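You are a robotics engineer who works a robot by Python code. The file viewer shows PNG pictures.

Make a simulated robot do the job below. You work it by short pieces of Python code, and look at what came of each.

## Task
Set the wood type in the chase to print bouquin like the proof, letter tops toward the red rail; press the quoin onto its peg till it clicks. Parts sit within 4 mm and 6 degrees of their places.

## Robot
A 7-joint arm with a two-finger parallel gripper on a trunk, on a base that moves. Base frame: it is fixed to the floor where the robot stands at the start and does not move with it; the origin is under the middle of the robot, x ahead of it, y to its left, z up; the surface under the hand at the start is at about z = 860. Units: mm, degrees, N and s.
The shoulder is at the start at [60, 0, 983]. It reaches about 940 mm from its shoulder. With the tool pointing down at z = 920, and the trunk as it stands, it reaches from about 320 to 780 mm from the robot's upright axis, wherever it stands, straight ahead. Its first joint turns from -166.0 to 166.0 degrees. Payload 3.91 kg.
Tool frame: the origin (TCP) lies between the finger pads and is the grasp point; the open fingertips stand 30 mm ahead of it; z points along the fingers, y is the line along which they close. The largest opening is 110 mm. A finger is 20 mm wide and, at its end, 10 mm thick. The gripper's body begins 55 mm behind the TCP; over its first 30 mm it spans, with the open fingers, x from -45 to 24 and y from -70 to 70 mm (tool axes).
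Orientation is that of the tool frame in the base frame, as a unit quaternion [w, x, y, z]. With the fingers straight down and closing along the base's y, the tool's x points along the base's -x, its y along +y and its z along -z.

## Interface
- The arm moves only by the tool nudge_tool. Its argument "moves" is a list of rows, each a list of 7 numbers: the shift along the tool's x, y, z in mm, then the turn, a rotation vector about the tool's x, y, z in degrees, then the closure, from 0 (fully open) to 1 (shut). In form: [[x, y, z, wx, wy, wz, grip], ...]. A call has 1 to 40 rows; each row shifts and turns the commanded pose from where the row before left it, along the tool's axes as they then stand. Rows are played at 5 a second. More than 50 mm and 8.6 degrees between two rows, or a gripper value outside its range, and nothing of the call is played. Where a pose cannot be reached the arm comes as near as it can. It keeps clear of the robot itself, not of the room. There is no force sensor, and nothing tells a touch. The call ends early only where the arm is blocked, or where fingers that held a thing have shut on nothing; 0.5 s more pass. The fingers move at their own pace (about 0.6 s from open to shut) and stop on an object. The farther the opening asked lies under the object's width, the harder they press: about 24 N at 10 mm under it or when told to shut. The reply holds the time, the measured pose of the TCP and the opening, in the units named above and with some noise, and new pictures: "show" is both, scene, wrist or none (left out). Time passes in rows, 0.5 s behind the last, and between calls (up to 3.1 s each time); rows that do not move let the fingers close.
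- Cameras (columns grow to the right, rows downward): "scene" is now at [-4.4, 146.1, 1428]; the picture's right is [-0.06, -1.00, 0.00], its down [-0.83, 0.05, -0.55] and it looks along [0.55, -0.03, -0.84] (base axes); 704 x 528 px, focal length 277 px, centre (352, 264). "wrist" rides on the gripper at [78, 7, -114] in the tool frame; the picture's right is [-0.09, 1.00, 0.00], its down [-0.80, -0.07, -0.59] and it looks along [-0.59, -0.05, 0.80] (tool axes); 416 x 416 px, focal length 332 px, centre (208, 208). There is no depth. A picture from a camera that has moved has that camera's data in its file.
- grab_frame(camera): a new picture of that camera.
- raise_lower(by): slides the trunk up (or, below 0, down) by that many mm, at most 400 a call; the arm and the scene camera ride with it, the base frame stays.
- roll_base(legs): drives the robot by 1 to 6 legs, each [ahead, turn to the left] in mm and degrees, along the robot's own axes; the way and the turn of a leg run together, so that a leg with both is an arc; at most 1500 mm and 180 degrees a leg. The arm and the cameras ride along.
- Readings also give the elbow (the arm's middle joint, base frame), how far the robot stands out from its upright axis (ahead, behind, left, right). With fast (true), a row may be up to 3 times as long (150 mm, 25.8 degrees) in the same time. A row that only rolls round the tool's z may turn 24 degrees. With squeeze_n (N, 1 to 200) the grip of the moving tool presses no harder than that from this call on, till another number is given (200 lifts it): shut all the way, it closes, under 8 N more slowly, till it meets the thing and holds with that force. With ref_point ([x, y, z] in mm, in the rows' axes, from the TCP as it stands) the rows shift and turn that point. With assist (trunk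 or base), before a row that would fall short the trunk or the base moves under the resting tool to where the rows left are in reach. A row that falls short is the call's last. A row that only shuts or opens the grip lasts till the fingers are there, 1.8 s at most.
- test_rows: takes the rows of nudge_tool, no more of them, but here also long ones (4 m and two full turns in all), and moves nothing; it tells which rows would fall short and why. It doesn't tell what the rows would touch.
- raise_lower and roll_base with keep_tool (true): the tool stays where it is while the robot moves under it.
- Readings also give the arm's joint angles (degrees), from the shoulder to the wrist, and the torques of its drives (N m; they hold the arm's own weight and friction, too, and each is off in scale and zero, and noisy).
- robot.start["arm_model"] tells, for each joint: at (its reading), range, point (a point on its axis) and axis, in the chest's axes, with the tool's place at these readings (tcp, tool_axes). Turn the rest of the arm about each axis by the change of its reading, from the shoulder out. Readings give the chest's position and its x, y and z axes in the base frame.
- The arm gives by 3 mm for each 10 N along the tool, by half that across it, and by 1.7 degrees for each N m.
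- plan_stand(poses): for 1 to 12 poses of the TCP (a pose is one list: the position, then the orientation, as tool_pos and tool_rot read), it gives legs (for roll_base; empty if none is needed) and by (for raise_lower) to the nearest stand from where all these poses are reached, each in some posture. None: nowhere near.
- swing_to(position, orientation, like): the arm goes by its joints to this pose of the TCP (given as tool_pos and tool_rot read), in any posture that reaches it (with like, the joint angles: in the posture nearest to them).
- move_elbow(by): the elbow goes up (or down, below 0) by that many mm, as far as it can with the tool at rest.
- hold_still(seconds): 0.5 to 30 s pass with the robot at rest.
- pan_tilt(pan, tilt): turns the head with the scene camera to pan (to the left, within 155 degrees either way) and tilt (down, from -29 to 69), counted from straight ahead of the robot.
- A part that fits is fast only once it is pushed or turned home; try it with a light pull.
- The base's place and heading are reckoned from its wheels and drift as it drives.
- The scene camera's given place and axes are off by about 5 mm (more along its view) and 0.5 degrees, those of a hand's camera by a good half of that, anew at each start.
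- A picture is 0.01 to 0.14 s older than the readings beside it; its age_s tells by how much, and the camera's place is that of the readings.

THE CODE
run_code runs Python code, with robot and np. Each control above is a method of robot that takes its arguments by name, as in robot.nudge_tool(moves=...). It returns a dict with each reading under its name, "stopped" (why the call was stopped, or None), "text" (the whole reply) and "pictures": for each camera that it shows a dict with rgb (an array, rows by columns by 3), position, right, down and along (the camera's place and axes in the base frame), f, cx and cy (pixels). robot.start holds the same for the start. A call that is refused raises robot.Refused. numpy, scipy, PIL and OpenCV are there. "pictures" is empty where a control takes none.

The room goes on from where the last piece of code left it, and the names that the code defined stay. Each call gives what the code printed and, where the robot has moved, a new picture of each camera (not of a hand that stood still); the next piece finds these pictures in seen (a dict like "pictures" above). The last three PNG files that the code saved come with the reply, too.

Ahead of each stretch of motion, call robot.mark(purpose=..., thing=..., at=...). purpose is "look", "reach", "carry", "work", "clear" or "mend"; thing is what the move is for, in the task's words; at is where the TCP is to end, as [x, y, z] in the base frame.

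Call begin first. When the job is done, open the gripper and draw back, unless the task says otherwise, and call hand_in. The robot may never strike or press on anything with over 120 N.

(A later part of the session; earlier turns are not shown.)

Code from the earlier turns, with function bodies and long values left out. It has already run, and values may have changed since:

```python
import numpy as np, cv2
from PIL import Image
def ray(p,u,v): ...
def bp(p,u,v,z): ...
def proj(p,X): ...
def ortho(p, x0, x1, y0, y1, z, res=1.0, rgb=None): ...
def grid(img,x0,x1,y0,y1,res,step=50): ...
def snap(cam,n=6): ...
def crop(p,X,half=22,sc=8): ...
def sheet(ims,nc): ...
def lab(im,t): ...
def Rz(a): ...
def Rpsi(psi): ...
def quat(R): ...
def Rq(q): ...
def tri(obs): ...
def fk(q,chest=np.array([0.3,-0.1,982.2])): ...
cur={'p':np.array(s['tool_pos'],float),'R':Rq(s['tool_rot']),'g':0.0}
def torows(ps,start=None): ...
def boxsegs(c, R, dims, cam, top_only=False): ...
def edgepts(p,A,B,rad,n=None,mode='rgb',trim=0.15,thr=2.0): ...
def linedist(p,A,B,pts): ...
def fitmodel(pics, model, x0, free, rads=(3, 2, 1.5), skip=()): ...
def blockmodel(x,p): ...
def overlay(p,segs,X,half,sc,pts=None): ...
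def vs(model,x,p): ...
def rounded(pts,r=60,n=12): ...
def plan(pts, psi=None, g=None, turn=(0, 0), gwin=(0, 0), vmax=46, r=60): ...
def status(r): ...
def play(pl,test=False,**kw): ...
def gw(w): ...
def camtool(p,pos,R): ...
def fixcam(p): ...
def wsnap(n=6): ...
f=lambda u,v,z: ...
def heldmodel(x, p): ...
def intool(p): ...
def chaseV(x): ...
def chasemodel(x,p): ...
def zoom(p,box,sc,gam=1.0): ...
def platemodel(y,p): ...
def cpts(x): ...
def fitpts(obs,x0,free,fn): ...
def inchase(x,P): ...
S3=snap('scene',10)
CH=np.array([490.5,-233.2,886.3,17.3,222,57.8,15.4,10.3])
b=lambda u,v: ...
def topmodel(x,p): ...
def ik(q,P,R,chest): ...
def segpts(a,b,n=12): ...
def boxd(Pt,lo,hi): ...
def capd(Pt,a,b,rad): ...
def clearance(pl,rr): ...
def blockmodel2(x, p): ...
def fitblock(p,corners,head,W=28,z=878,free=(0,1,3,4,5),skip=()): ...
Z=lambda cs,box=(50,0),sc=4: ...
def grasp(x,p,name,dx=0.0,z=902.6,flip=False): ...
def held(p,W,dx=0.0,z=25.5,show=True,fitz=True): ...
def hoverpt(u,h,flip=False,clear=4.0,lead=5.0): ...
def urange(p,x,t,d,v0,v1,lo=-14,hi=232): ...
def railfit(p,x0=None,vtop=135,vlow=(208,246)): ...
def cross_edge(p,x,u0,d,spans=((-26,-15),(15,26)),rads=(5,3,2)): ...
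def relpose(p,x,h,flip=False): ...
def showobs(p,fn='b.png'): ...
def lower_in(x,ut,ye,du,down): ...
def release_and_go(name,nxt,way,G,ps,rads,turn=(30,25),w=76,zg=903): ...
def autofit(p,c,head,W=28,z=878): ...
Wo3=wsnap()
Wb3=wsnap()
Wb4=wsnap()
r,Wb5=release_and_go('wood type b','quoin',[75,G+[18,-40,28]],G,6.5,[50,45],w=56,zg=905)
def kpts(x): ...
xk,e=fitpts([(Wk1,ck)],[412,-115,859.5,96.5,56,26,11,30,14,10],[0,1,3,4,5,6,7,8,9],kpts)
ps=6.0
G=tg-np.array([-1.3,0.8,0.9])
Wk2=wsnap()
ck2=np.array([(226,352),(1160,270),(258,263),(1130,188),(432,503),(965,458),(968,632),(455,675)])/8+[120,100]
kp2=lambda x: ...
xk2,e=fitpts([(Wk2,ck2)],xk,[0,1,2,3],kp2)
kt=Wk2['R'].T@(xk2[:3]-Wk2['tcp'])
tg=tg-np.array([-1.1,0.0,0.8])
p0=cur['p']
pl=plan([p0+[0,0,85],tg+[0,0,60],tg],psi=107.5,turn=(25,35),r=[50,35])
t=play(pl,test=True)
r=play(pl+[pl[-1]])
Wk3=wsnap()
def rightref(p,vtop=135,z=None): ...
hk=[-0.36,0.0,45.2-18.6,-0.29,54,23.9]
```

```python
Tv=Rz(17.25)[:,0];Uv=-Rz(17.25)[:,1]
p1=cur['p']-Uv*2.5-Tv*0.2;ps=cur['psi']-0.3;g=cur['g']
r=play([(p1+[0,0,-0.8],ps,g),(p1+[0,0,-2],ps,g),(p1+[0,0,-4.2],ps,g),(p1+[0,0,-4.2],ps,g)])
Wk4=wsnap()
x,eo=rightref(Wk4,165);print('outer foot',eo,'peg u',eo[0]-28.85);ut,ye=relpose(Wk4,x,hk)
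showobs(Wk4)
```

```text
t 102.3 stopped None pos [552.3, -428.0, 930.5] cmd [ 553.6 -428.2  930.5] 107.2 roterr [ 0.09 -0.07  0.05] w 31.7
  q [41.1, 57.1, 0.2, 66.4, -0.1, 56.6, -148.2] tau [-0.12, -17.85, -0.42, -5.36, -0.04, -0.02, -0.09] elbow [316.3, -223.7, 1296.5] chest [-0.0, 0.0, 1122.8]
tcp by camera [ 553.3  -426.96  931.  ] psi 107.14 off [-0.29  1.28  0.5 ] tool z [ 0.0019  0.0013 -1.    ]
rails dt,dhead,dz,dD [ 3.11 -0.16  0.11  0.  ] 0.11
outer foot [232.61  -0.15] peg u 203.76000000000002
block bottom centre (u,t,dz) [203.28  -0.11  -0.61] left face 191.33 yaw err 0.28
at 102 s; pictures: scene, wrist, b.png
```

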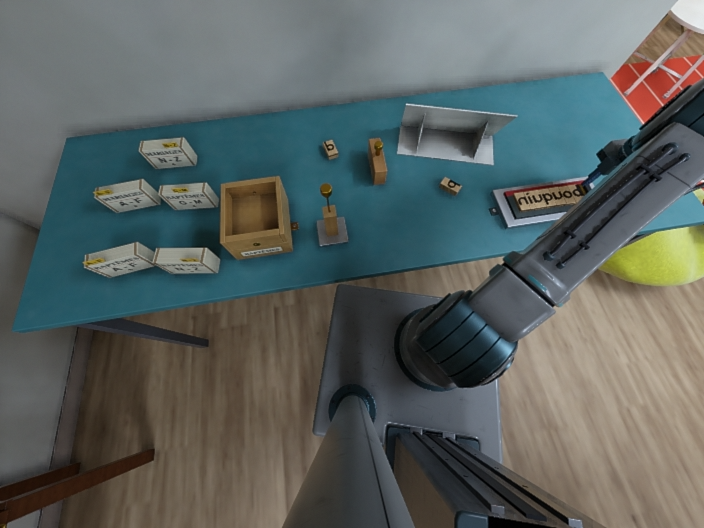

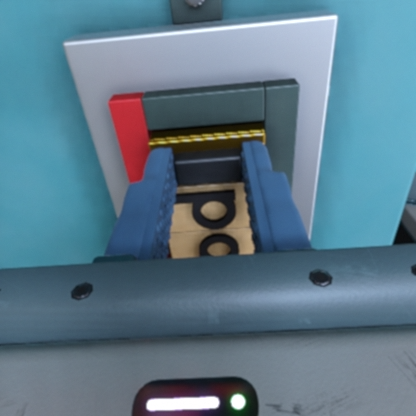

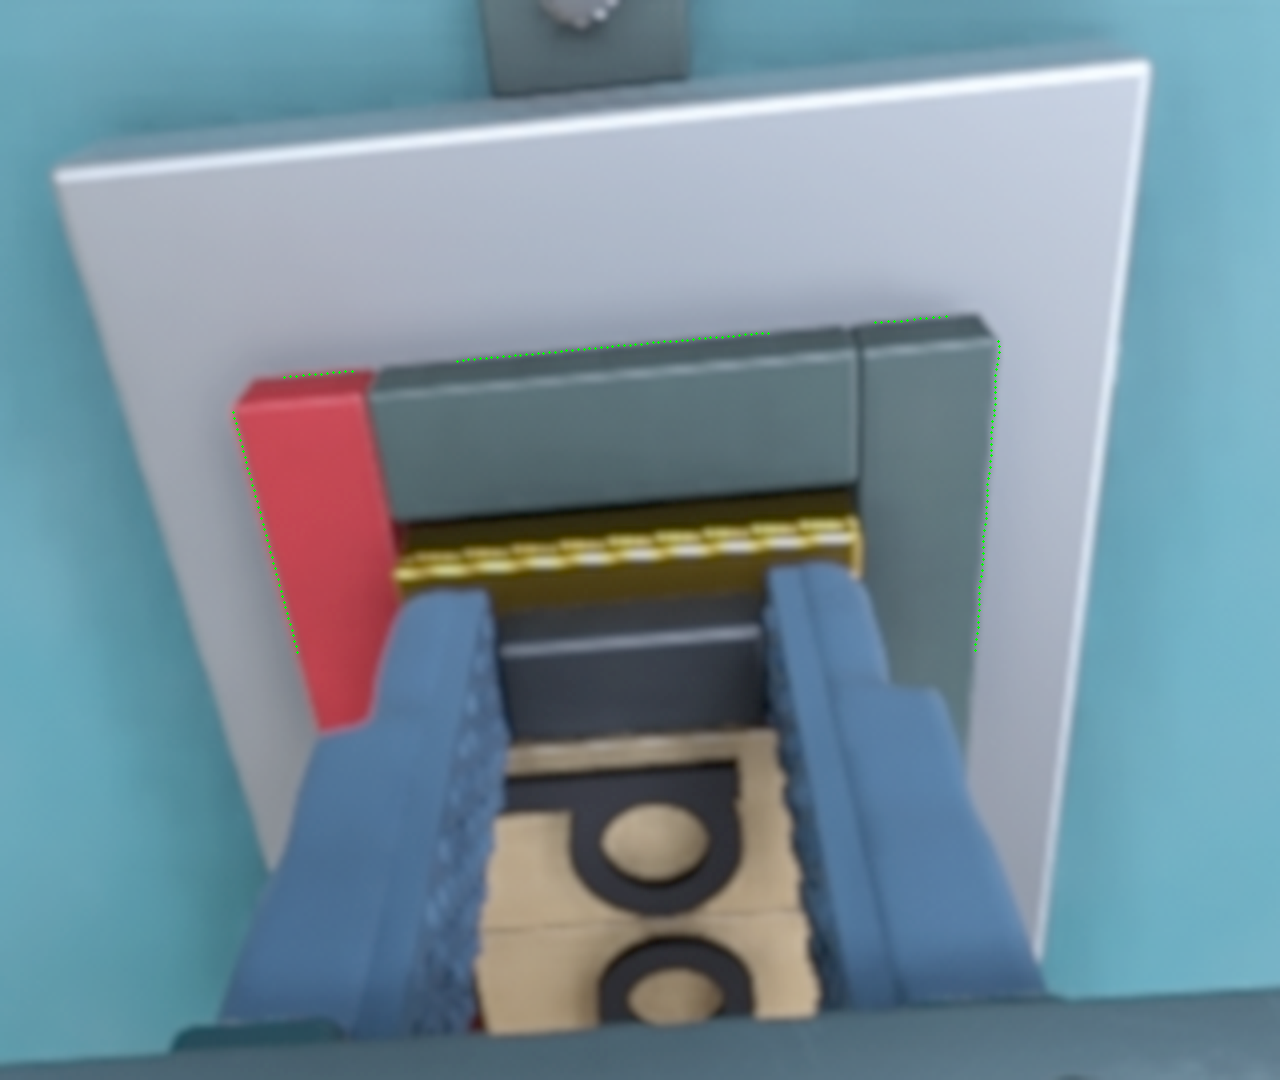

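```python
p1=cur['p']+Uv*0.3;ps=cur['psi'];g=cur['g'];pk0=p1.copy()
robot.mark(purpose='work',thing='quoin',at=[float(p1[0]),float(p1[1]),921.5])
r=play([(p1+[0,0,-d],ps,g) for d in (2,4.5,7,9.5,12,14,15.5)])
Wk5=wsnap()
x,eo=rightref(Wk5,165);print('outer foot',eo,'peg u',eo[0]-28.85);ut,ye=relpose(Wk5,x,hk)
showobs(Wk5)
```

```text
t 103.9 stopped None pos [552.0, -428.7, 923.0] cmd [ 553.7 -428.5  915. ] 107.2 roterr [-0.14 -0.18  0.05] w 31.7
  q [41.2, 58.0, 0.3, 66.0, -0.2, 55.7, -148.2] tau [0.16, -11.85, -0.47, -2.13, -0.13, 0.59, -0.11] elbow [317.1, -226.9, 1289.9] chest [-0.5, 0.6, 1122.9]
tcp by camera [ 552.41 -428.52  922.04] psi 107.22 off [-1.28  0.    7.04] tool z [ 0.0056 -0.0026 -1.    ]
rails dt,dhead,dz,dD [ 1.45 -0.09  0.05  0.  ] 0.11
outer foot [232.69  -0.17] peg u 203.84
block bottom centre (u,t,dz) [204.72   0.12  -9.51] left face 192.77 yaw err 0.31
at 104 s; pictures: scene, wrist, b.png
```

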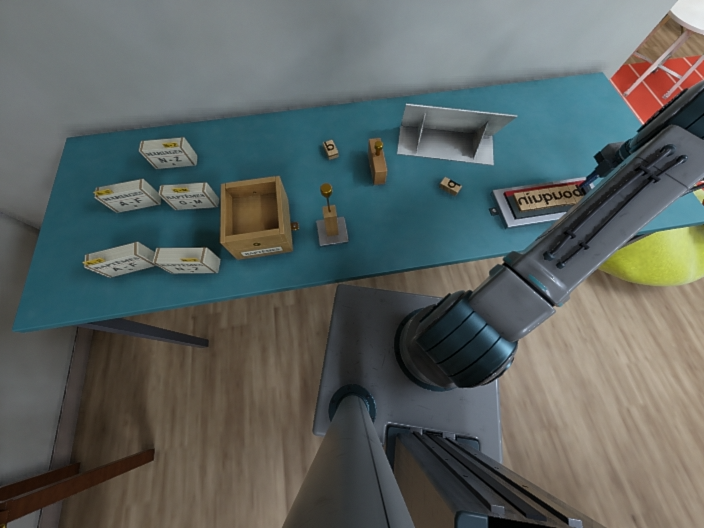

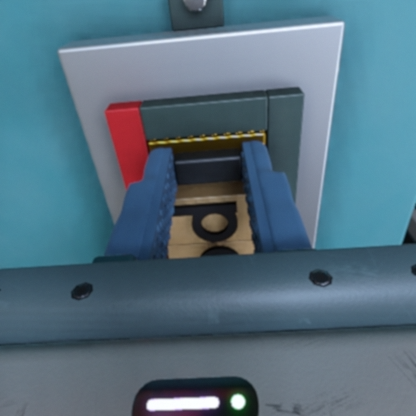

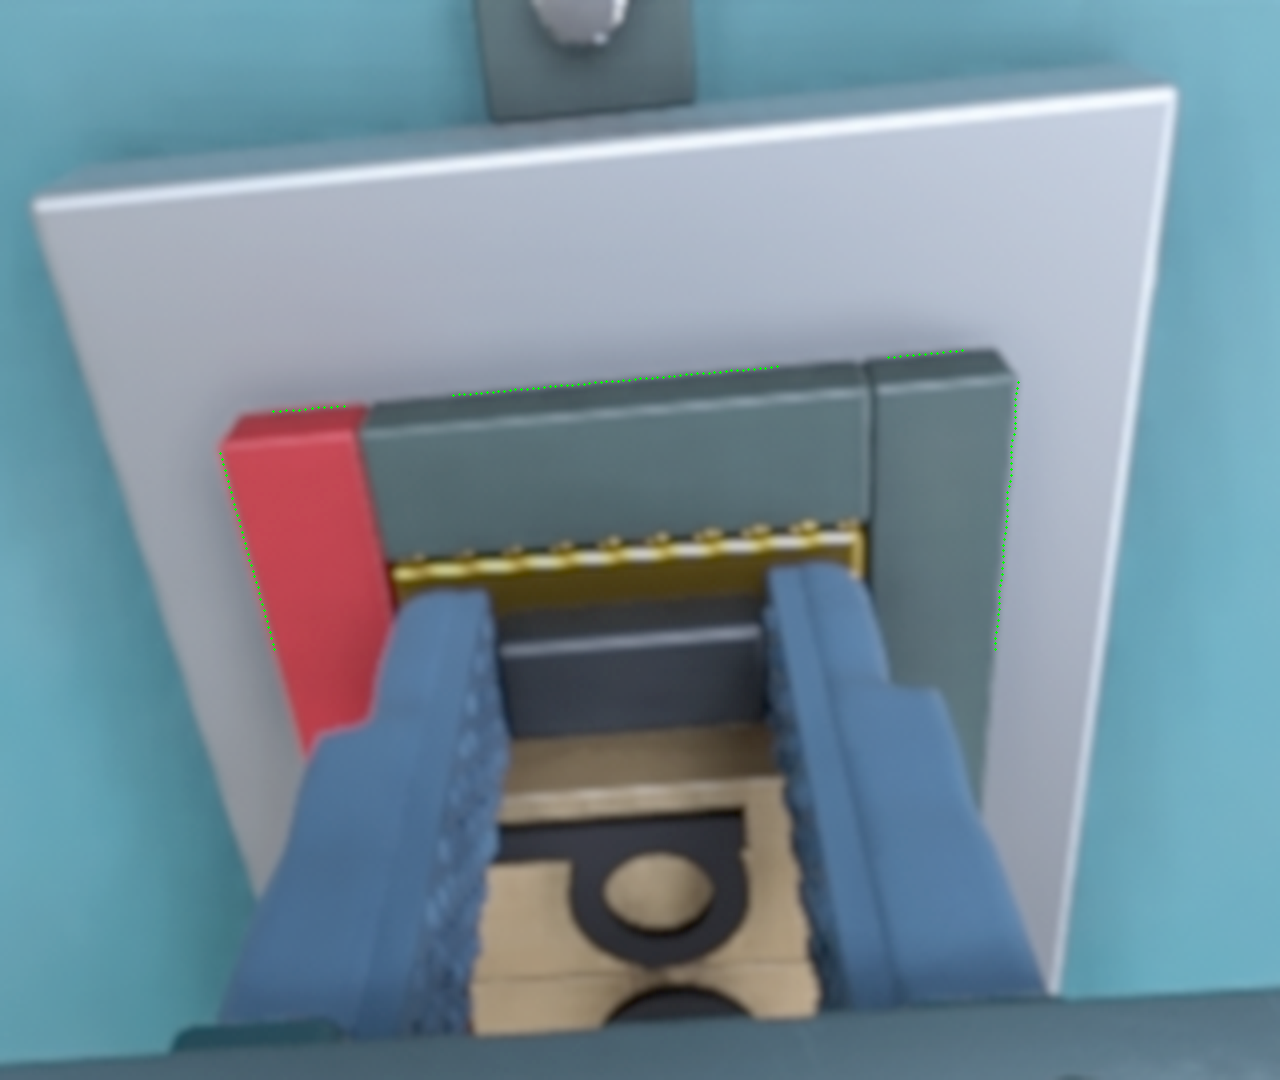

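```python
r=play([(pk0+[0,0,-d],ps,g) for d in (17.5,19.5,21.5)])
Wk6=wsnap()
x,eo=rightref(Wk6,165);print('outer foot',eo,'peg u',eo[0]-28.85);ut,ye=relpose(Wk6,x,hk)
Image.fromarray(np.vstack([zoom(p,(100,80,310,205),6,0.7) for p in (Wk5,Wk6)])).save('b.png')
```

```text
t 104.7 stopped None pos [551.9, -428.6, 922.8] cmd [ 553.7 -428.5  909. ] 107.2 roterr [-0.25 -0.53  0.21] w 31.4
  q [41.3, 58.1, 0.4, 66.0, -0.3, 55.5, -148.2] tau [-1.26, -7.5, -0.4, -1.15, 0.05, -0.13, 0.03] elbow [317.9, -225.9, 1293.1] chest [-1.9, 0.6, 1123.3]
tcp by camera [ 554.   -428.66  921.74] psi 107.26 off [ 0.31 -0.14 12.74] tool z [ 0.0086 -0.0072 -0.9999]
rails dt,dhead,dz,dD [ 2.83 -0.06 -0.16  0.  ] 0.11
outer foot [233.47  -0.13] peg u 204.62
block bottom centre (u,t,dz) [205.57   0.17  -9.6 ] left face 193.62 yaw err 0.31
at 105 s; pictures: scene, wrist, b.png
```

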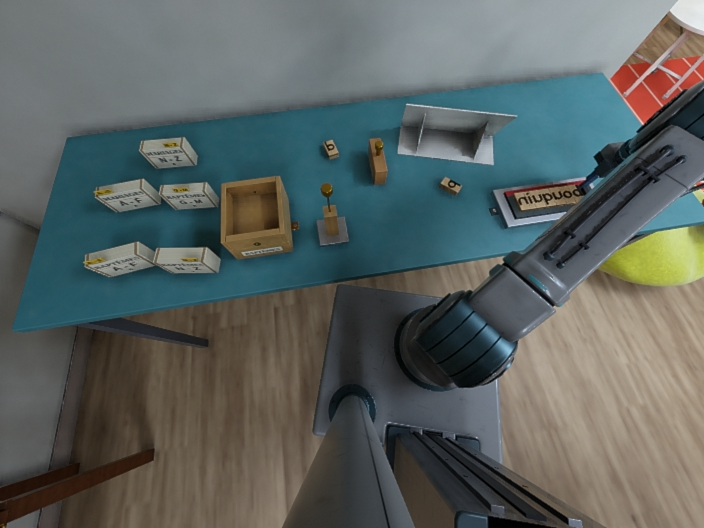

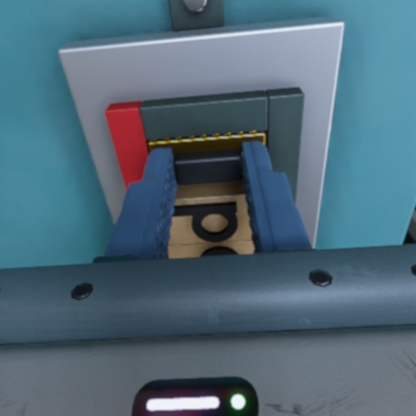

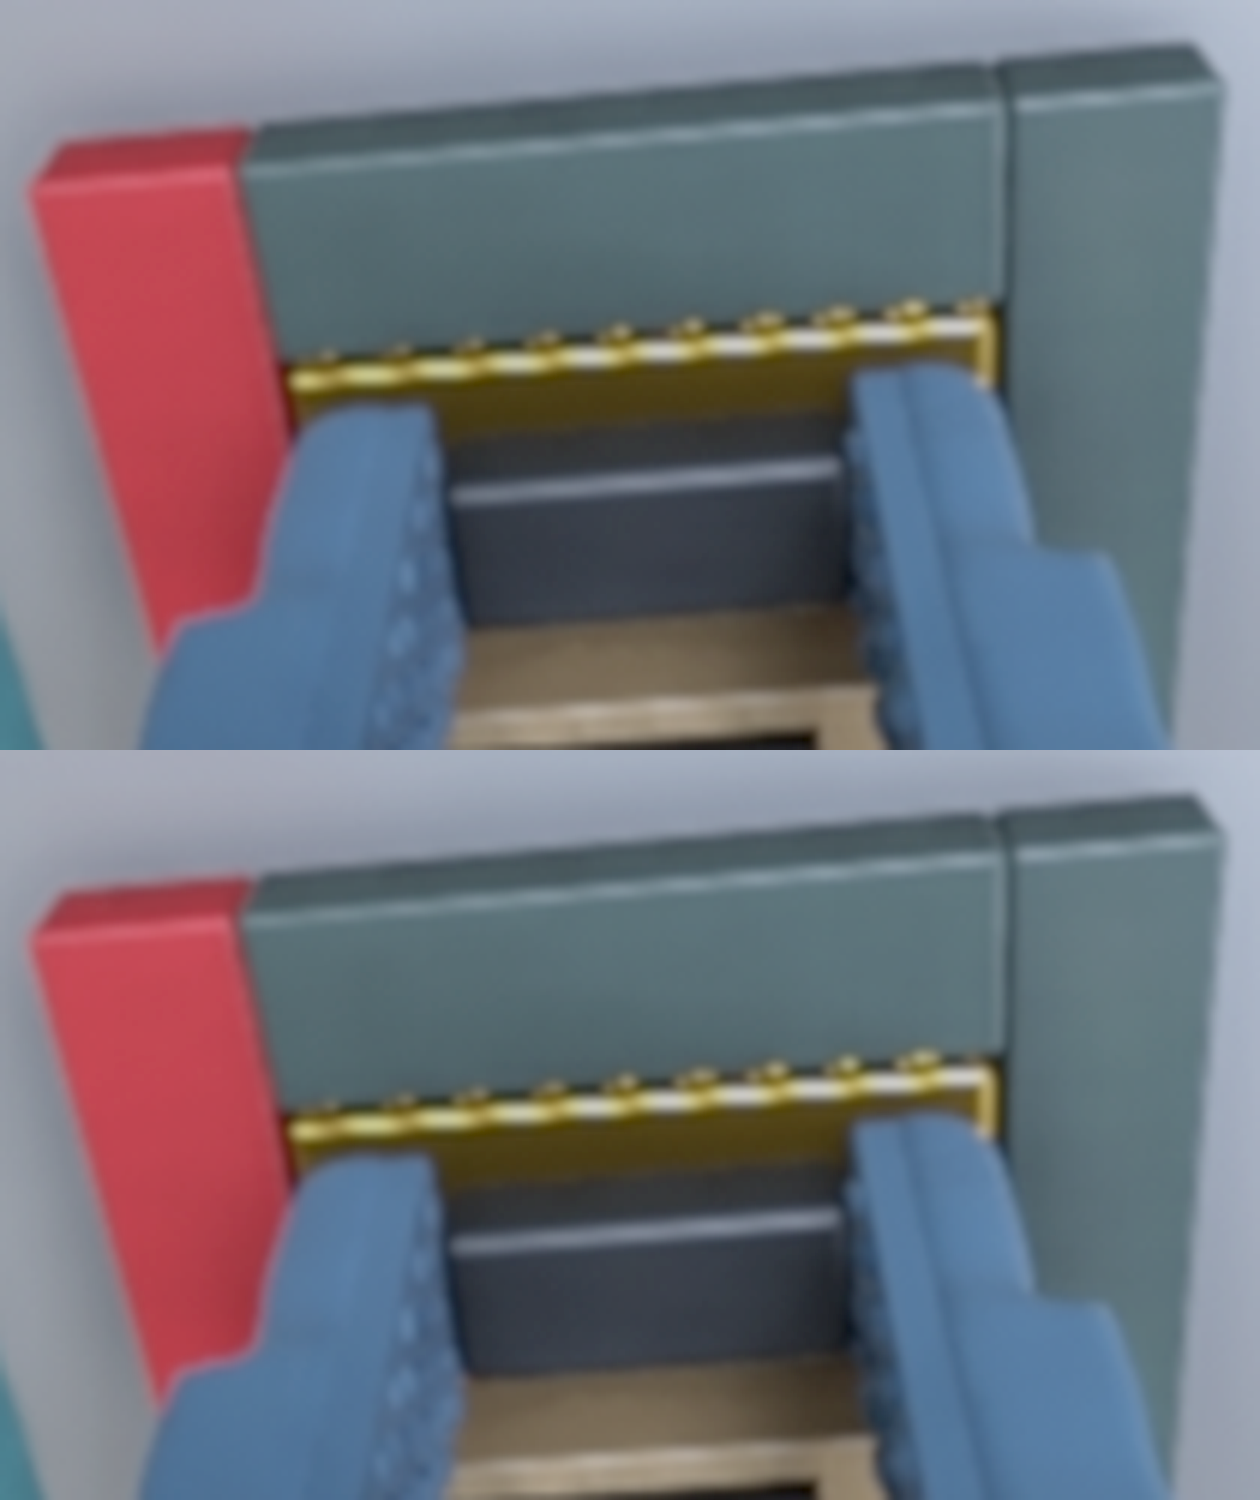

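```python
robot.mark(purpose='work',thing='quoin',at=[float(pk0[0]),float(pk0[1]),924.0])
r=play([(pk0+[0,0,-d],ps,g) for d in (17,12,9,7.5,6.5,6.5)])
Wk7=wsnap()
x,eo=rightref(Wk7,165);print('outer foot',eo,'peg u',eo[0]-28.85);ut,ye=relpose(Wk7,x,hk)
Image.fromarray(np.vstack([zoom(p,(100,80,310,205),6,0.7) for p in (Wk6,Wk7)])).save('b.png')
```

```text
t 106.0 stopped None pos [551.9, -428.7, 922.5] cmd [ 553.7 -428.5  924. ] 107.2 roterr [-0.36 -0.3   0.21] w 31.2
  q [40.5, 57.6, -1.1, 66.7, 1.3, 55.3, -149.1] tau [-0.17, -19.12, -0.04, -5.52, 0.09, 1.05, -0.01] elbow [316.5, -221.5, 1296.2] chest [0.9, 0.1, 1121.5]
tcp by camera [ 554.08 -428.74  921.42] psi 107.28 off [ 0.39 -0.22 -2.58] tool z [ 0.0069 -0.0052 -1.    ]
rails dt,dhead,dz,dD [ 2.71 -0.03 -0.08  0.  ] 0.11
outer foot [233.45  -0.1 ] peg u 204.6
block bottom centre (u,t,dz) [205.56   0.19 -10.  ] left face 193.61 yaw err 0.3
at 106 s; pictures: scene, wrist, b.png
```

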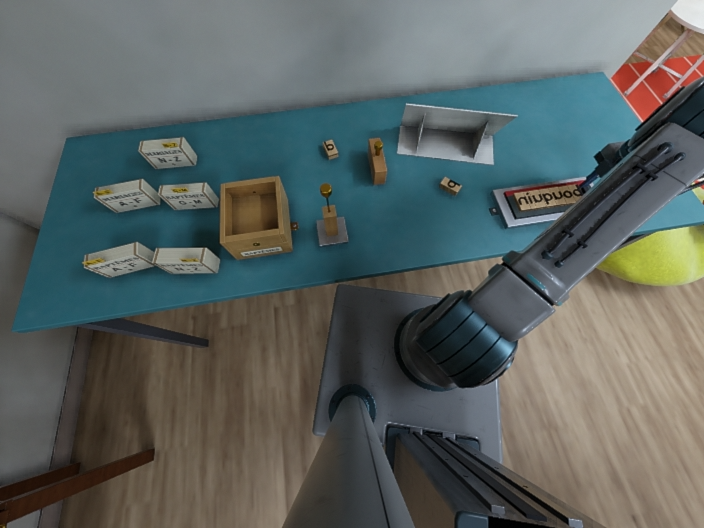

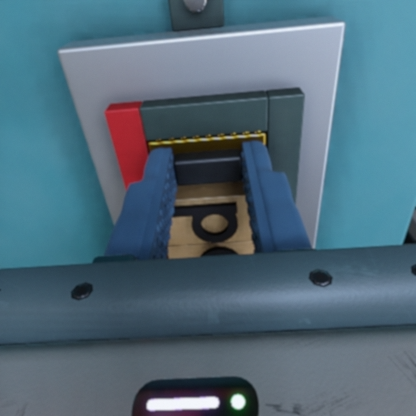

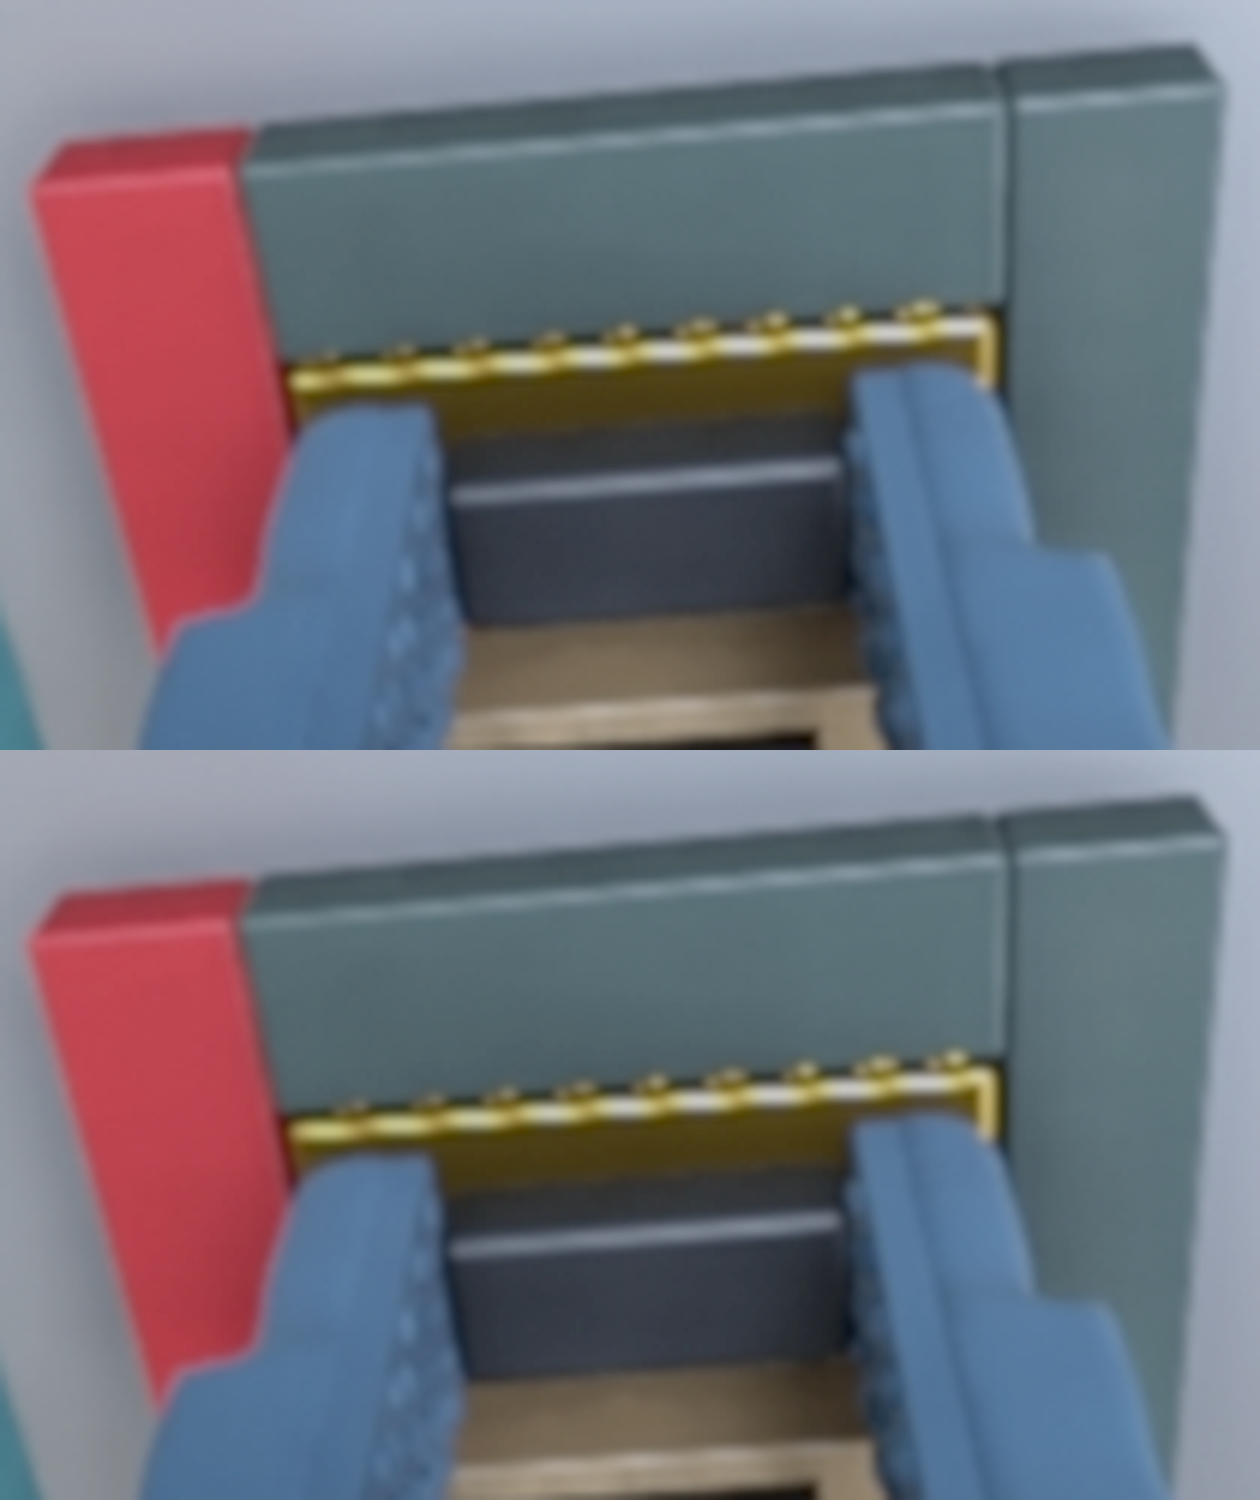

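```python
r=play([(pk0+[0,0,-d],ps,g) for d in (5.5,4.5,4.5)])
Wk8=wsnap()
x,eo=rightref(Wk8,165);print('outer foot',eo,'peg u',eo[0]-28.85);ut,ye=relpose(Wk8,x,hk)
Image.fromarray(np.vstack([zoom(p,(100,80,310,205),6,0.7) for p in (Wk7,Wk8)])).save('b.png')
```

```text
t 106.7 stopped None pos [552.0, -428.7, 922.5] cmd [ 553.7 -428.5  926. ] 107.2 roterr [-0.2  -0.28  0.21] w 31.2
  q [40.5, 57.6, -1.0, 66.7, 1.3, 55.4, -149.1] tau [-0.23, -21.05, -0.44, -6.18, 0.08, 1.18, -0.04] elbow [316.5, -221.5, 1296.2] chest [1.2, -0.1, 1121.6]
tcp by camera [ 552.81 -428.52  922.46] psi 107.26 off [-0.87  0.01 -3.54] tool z [ 0.0052 -0.0025 -1.    ]
rails dt,dhead,dz,dD [ 1.74 -0.09  0.91  0.  ] 0.11
outer foot [232.75  -0.12] peg u 203.9
block bottom centre (u,t,dz) [204.83   0.17  -9.96] left face 192.88 yaw err 0.34
at 107 s; pictures: scene, wrist, b.png
```

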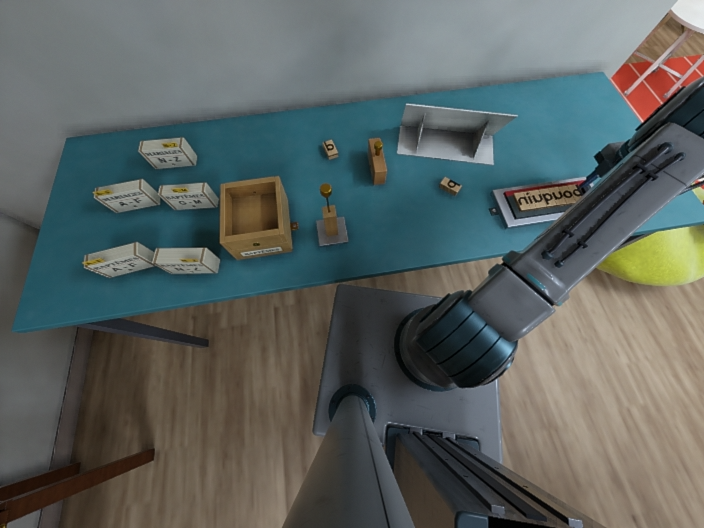

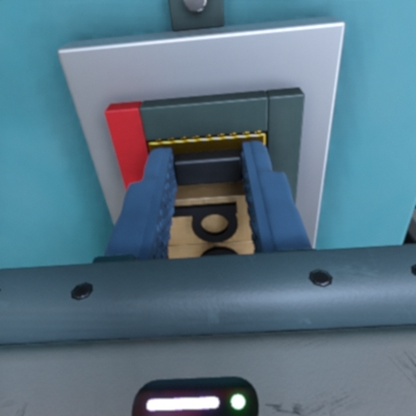

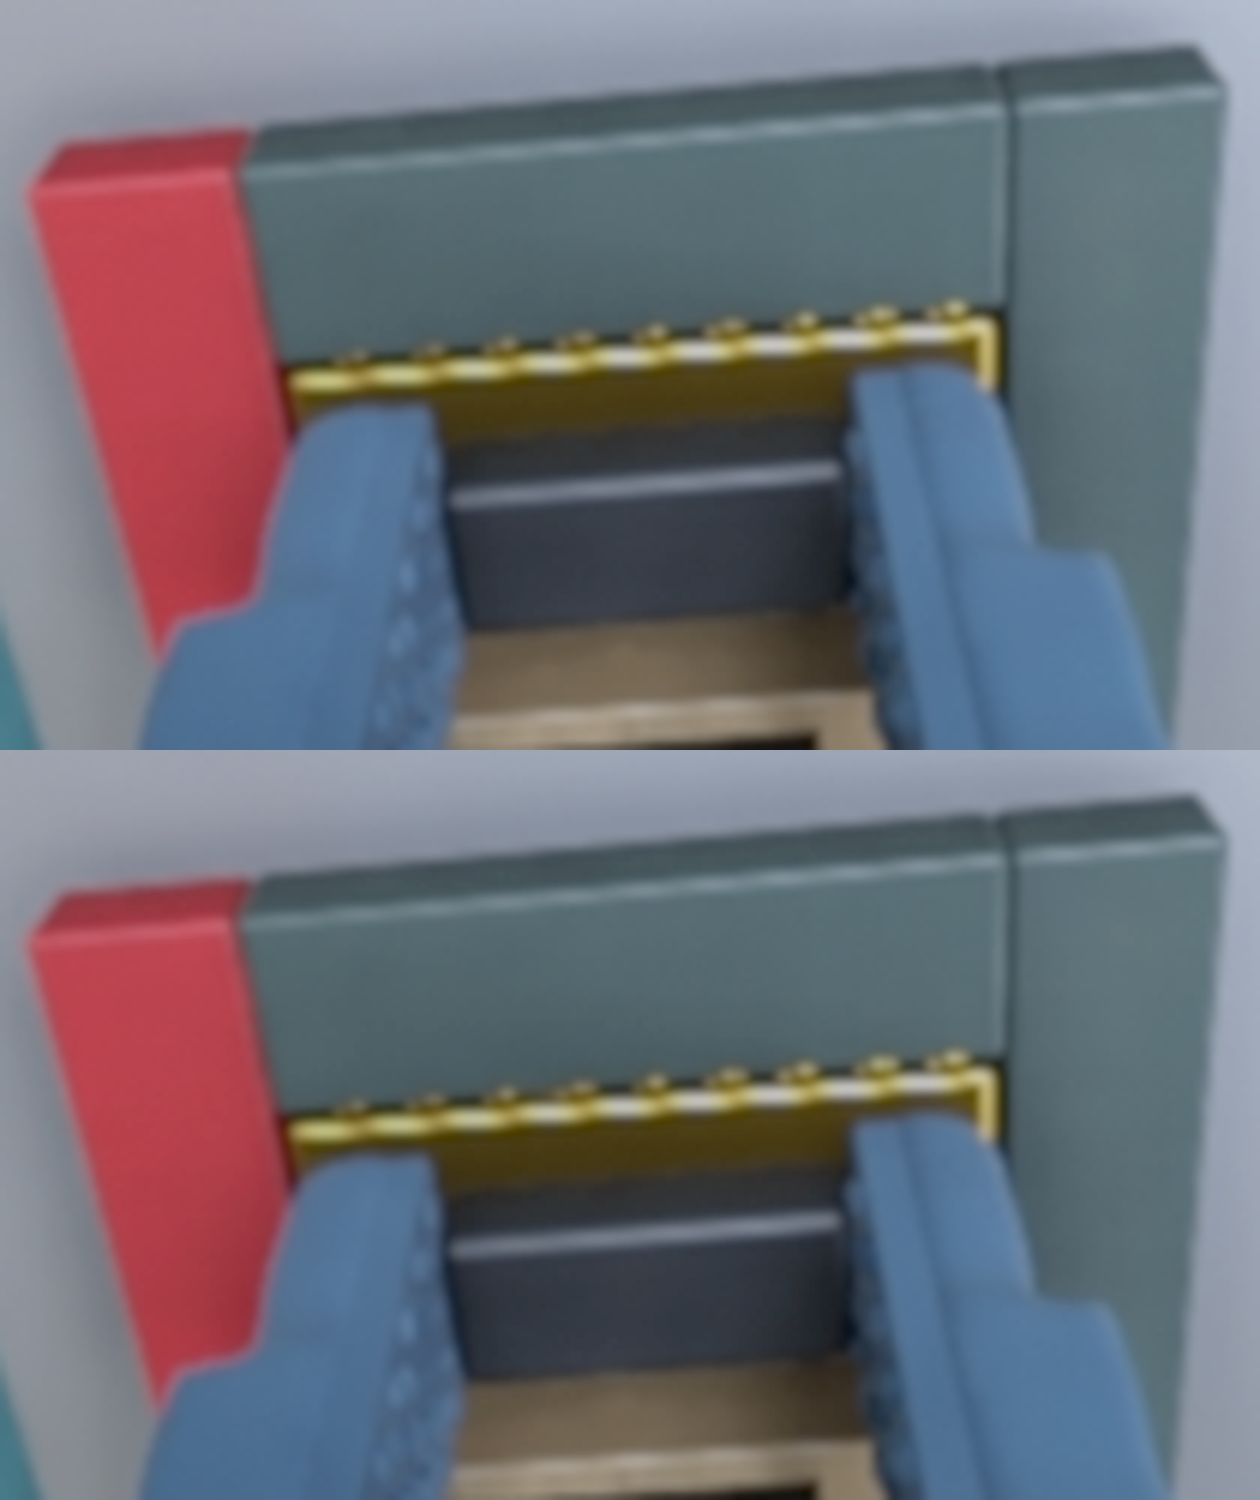

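```python
p0=cur['p'].copy();end=np.r_[(p0-Uv*20)[:2],1075]
robot.mark(purpose='clear',thing='quoin',at=[float(v) for v in end])
keep=dict(cur);cur['g']=gw(48);pl=plan([p0+[0,0,50],end],g=0.0,gwin=(25,0),r=25);cur.update(keep)
print(play(pl,test=True))
r=play([(p0,ps,gw(48))]+pl+[pl[-1]])
Wf=wsnap(10);Sf=snap('scene',10)
x=railfit(Wf,vtop=240,vlow=(0,1))
V=chaseV(x);res=0.2
us=np.arange(-25,245,res);ts=np.arange(52,-52,-res);Tg,Ug=np.meshgrid(ts,us,indexing='ij')
P=x[:3]+Ug[...,None]*(-Rz(x[3])[:,1])+Tg[...,None]*Rz(x[3])[:,0]+[0,0,9]
uv=proj(Wf,P).astype(np.float32);top=cv2.remap(Wf['rgb'],uv[...,0]-0.5,uv[...,1]-0.5,cv2.INTER_CUBIC)
Image.fromarray(np.vstack([top,top[:,::-1]])).save('a.png')
Image.fromarray(np.vstack([zoom(p,(60,90,630,300),3) for p in (S3,Sf)])).save('b.png')
```

```text
every row is in reach
t 108.8 stopped None pos [547.1, -410.0, 1075.2] cmd [ 547.8 -409.4 1075. ] 107.2 roterr [ 0.    0.   -0.11] w 109.5
  q [39.9, 44.7, -0.2, 65.4, 0.2, 69.9, -147.2] tau [0.15, -15.42, -0.38, -6.11, 0.06, 0.15, -0.14] elbow [285.2, -192.2, 1363.9] chest [-1.1, -1.4, 1122.3]
tcp by camera [ 546.58 -407.93 1076.54] psi 106.97 off [-1.17  1.5   1.54] tool z [ 0.0023 -0.0007 -1.    ]
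rails dt,dhead,dz,dD [ 1.27 -0.04  1.08  0.  ] 0.11
at 109 s; pictures: scene, wrist, a.png, b.png
```

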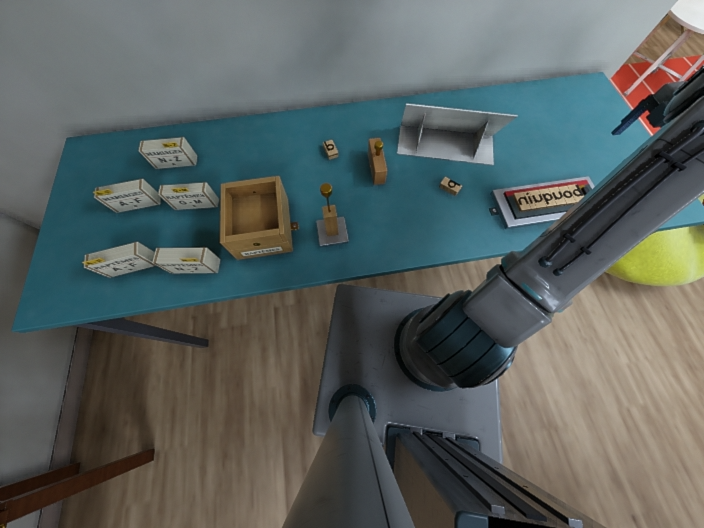

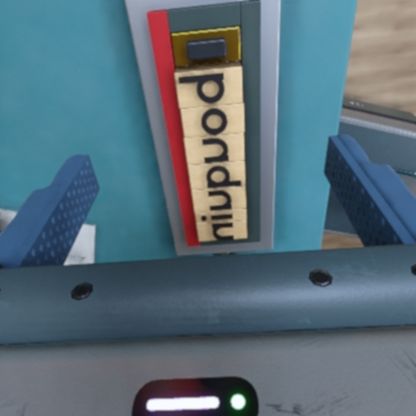

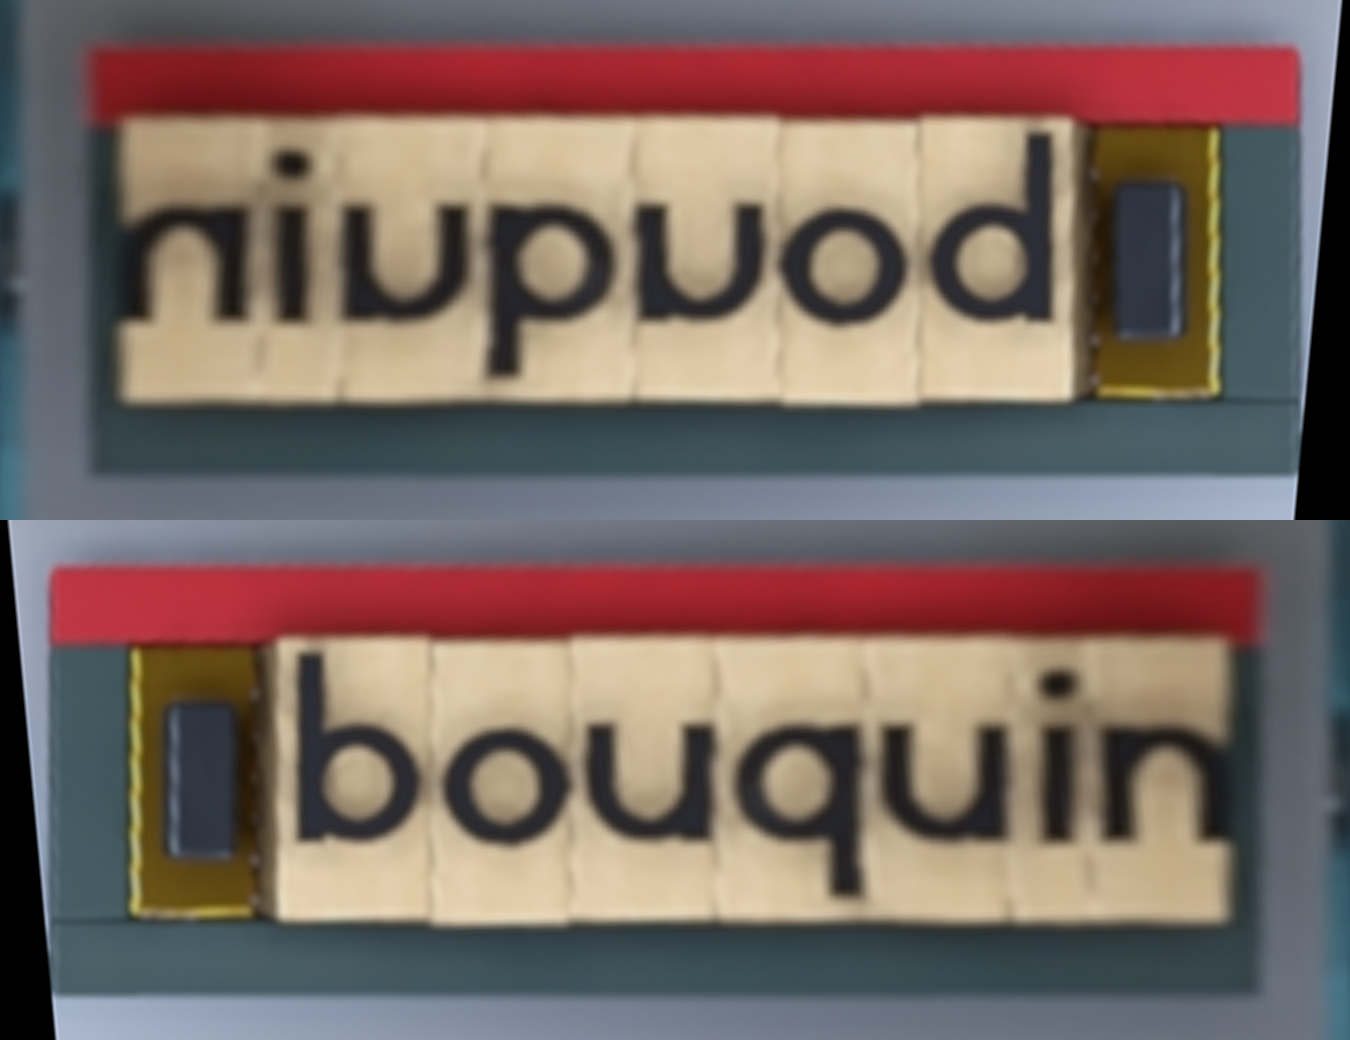

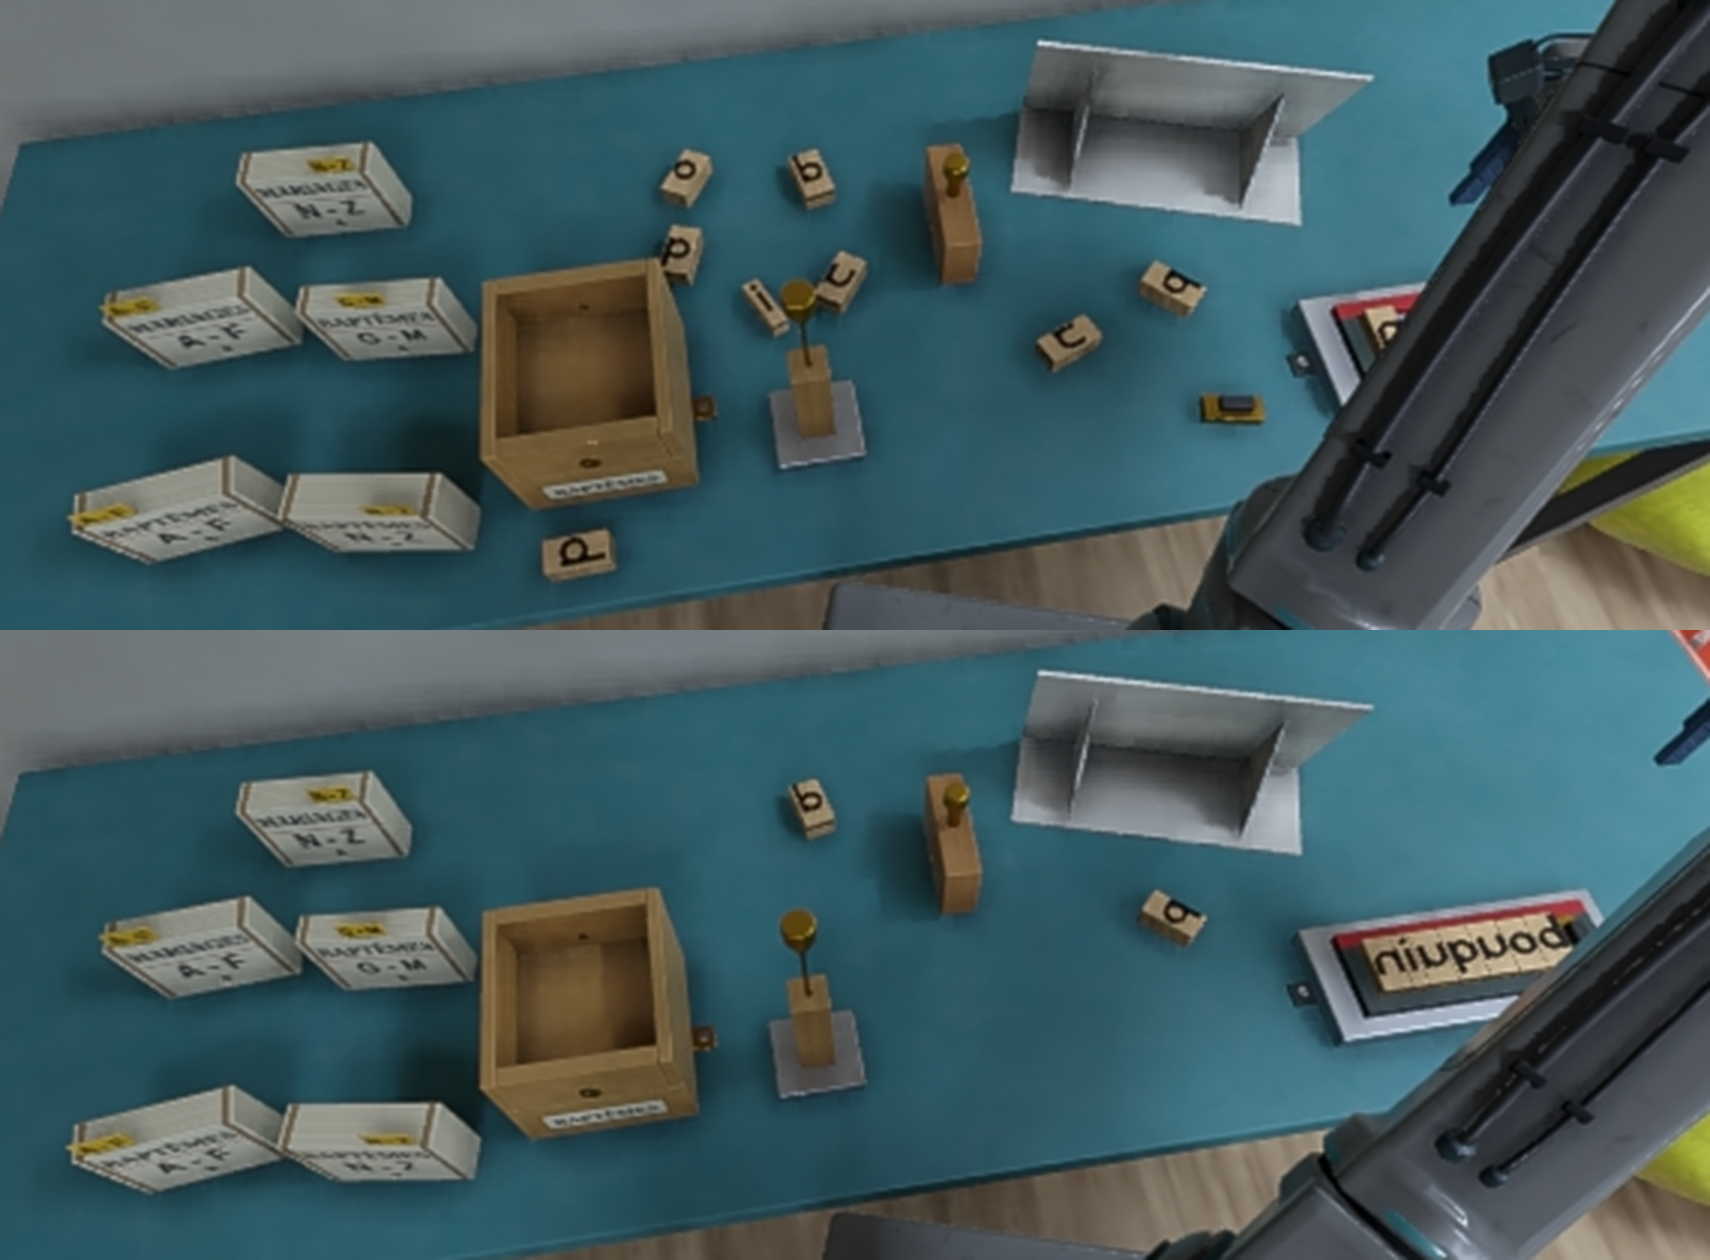

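```python
def rect(p,x,u0,u1,t0,t1,dz,res=0.05,gam=0.7):
    us=np.arange(u0,u1,res);ts=np.arange(t1,t0,-res);Tg,Ug=np.meshgrid(ts,us,indexing='ij')
    P=x[:3]+Ug[...,None]*(-Rz(x[3])[:,1])+Tg[...,None]*Rz(x[3])[:,0]+[0,0,dz]
    uv=proj(p,P).astype(np.float32);im=cv2.remap(p['rgb'],uv[...,0]-0.5,uv[...,1]-0.5,cv2.INTER_CUBIC)
    im=(255*(im/255.)**gam).astype(np.uint8)
    for k in range(0,int(u1-u0)+1):
        c=int(k/res);cv2.line(im,(c,0),(c,16 if k%5==0 else 7),(255,0,255),1)
        if k%5==0: cv2.putText(im,str(k-40),(c-12,32),0,0.5,(255,0,255),1)
    return im
rows=[]
xB,_=rightref(Wb5);iB=cross_edge(Wb5,xB,218,0,spans=((-26,-17),(15,26)),rads=(4,2))[0]
print('b foot to rail',iB-cross_edge(Wb5,xB,189.2,9.7,spans=((-24,-3),(3,24)),rads=(3,2))[0])
rows.append(rect(Wb5,xB,iB-40,iB+20,-6,6,-9.7))
xA=railfit(Wo3);iA=cross_edge(Wo3,xA,218,0,spans=((-26,-5),(5,26)))[0]
rows.append(rect(Wo3,xA,iA-40,iA+20,-6,6,-9.7))
xF=railfit(Wf,vtop=240,vlow=(0,1));oF=cross_edge(Wf,xF,233.2,10,spans=((-42,-30),(-27,27),(30,42)),rads=(3,2))[0];print('outer foot',oF)
iF=oF-15.45
for dz in (2.4,9,11.2): rows.append(rect(Wf,xF,iF-40,iF+20,-5 if dz>3 else 16,5 if dz>3 else 26,dz))
Image.fromarray(np.vstack(rows)).save('a.png')
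```

```text
rails dt,dhead,dz,dD [ 1.49 -0.03  0.91  0.  ] 0.1
b foot to rail 28.78
rails dt,dhead,dz,dD [ 1.11 -0.12  0.62  0.32] 0.1
rails dt,dhead,dz,dD [ 1.27 -0.04  1.08  0.  ] 0.11
outer foot 233.57
at 109 s; pictures: a.png
```

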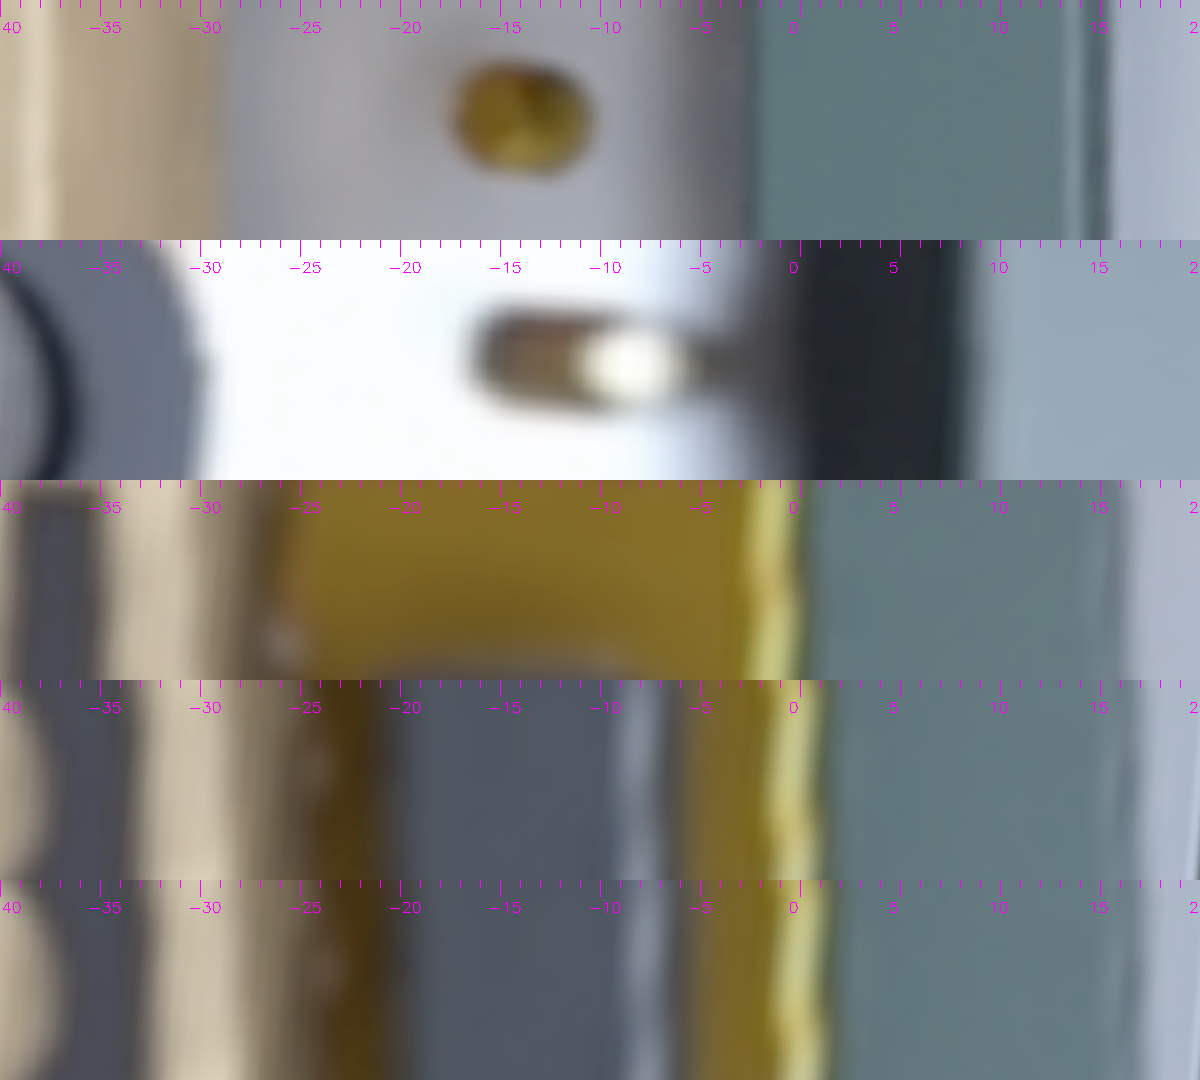

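Request:
hand_in()

```text
Handed in.
```

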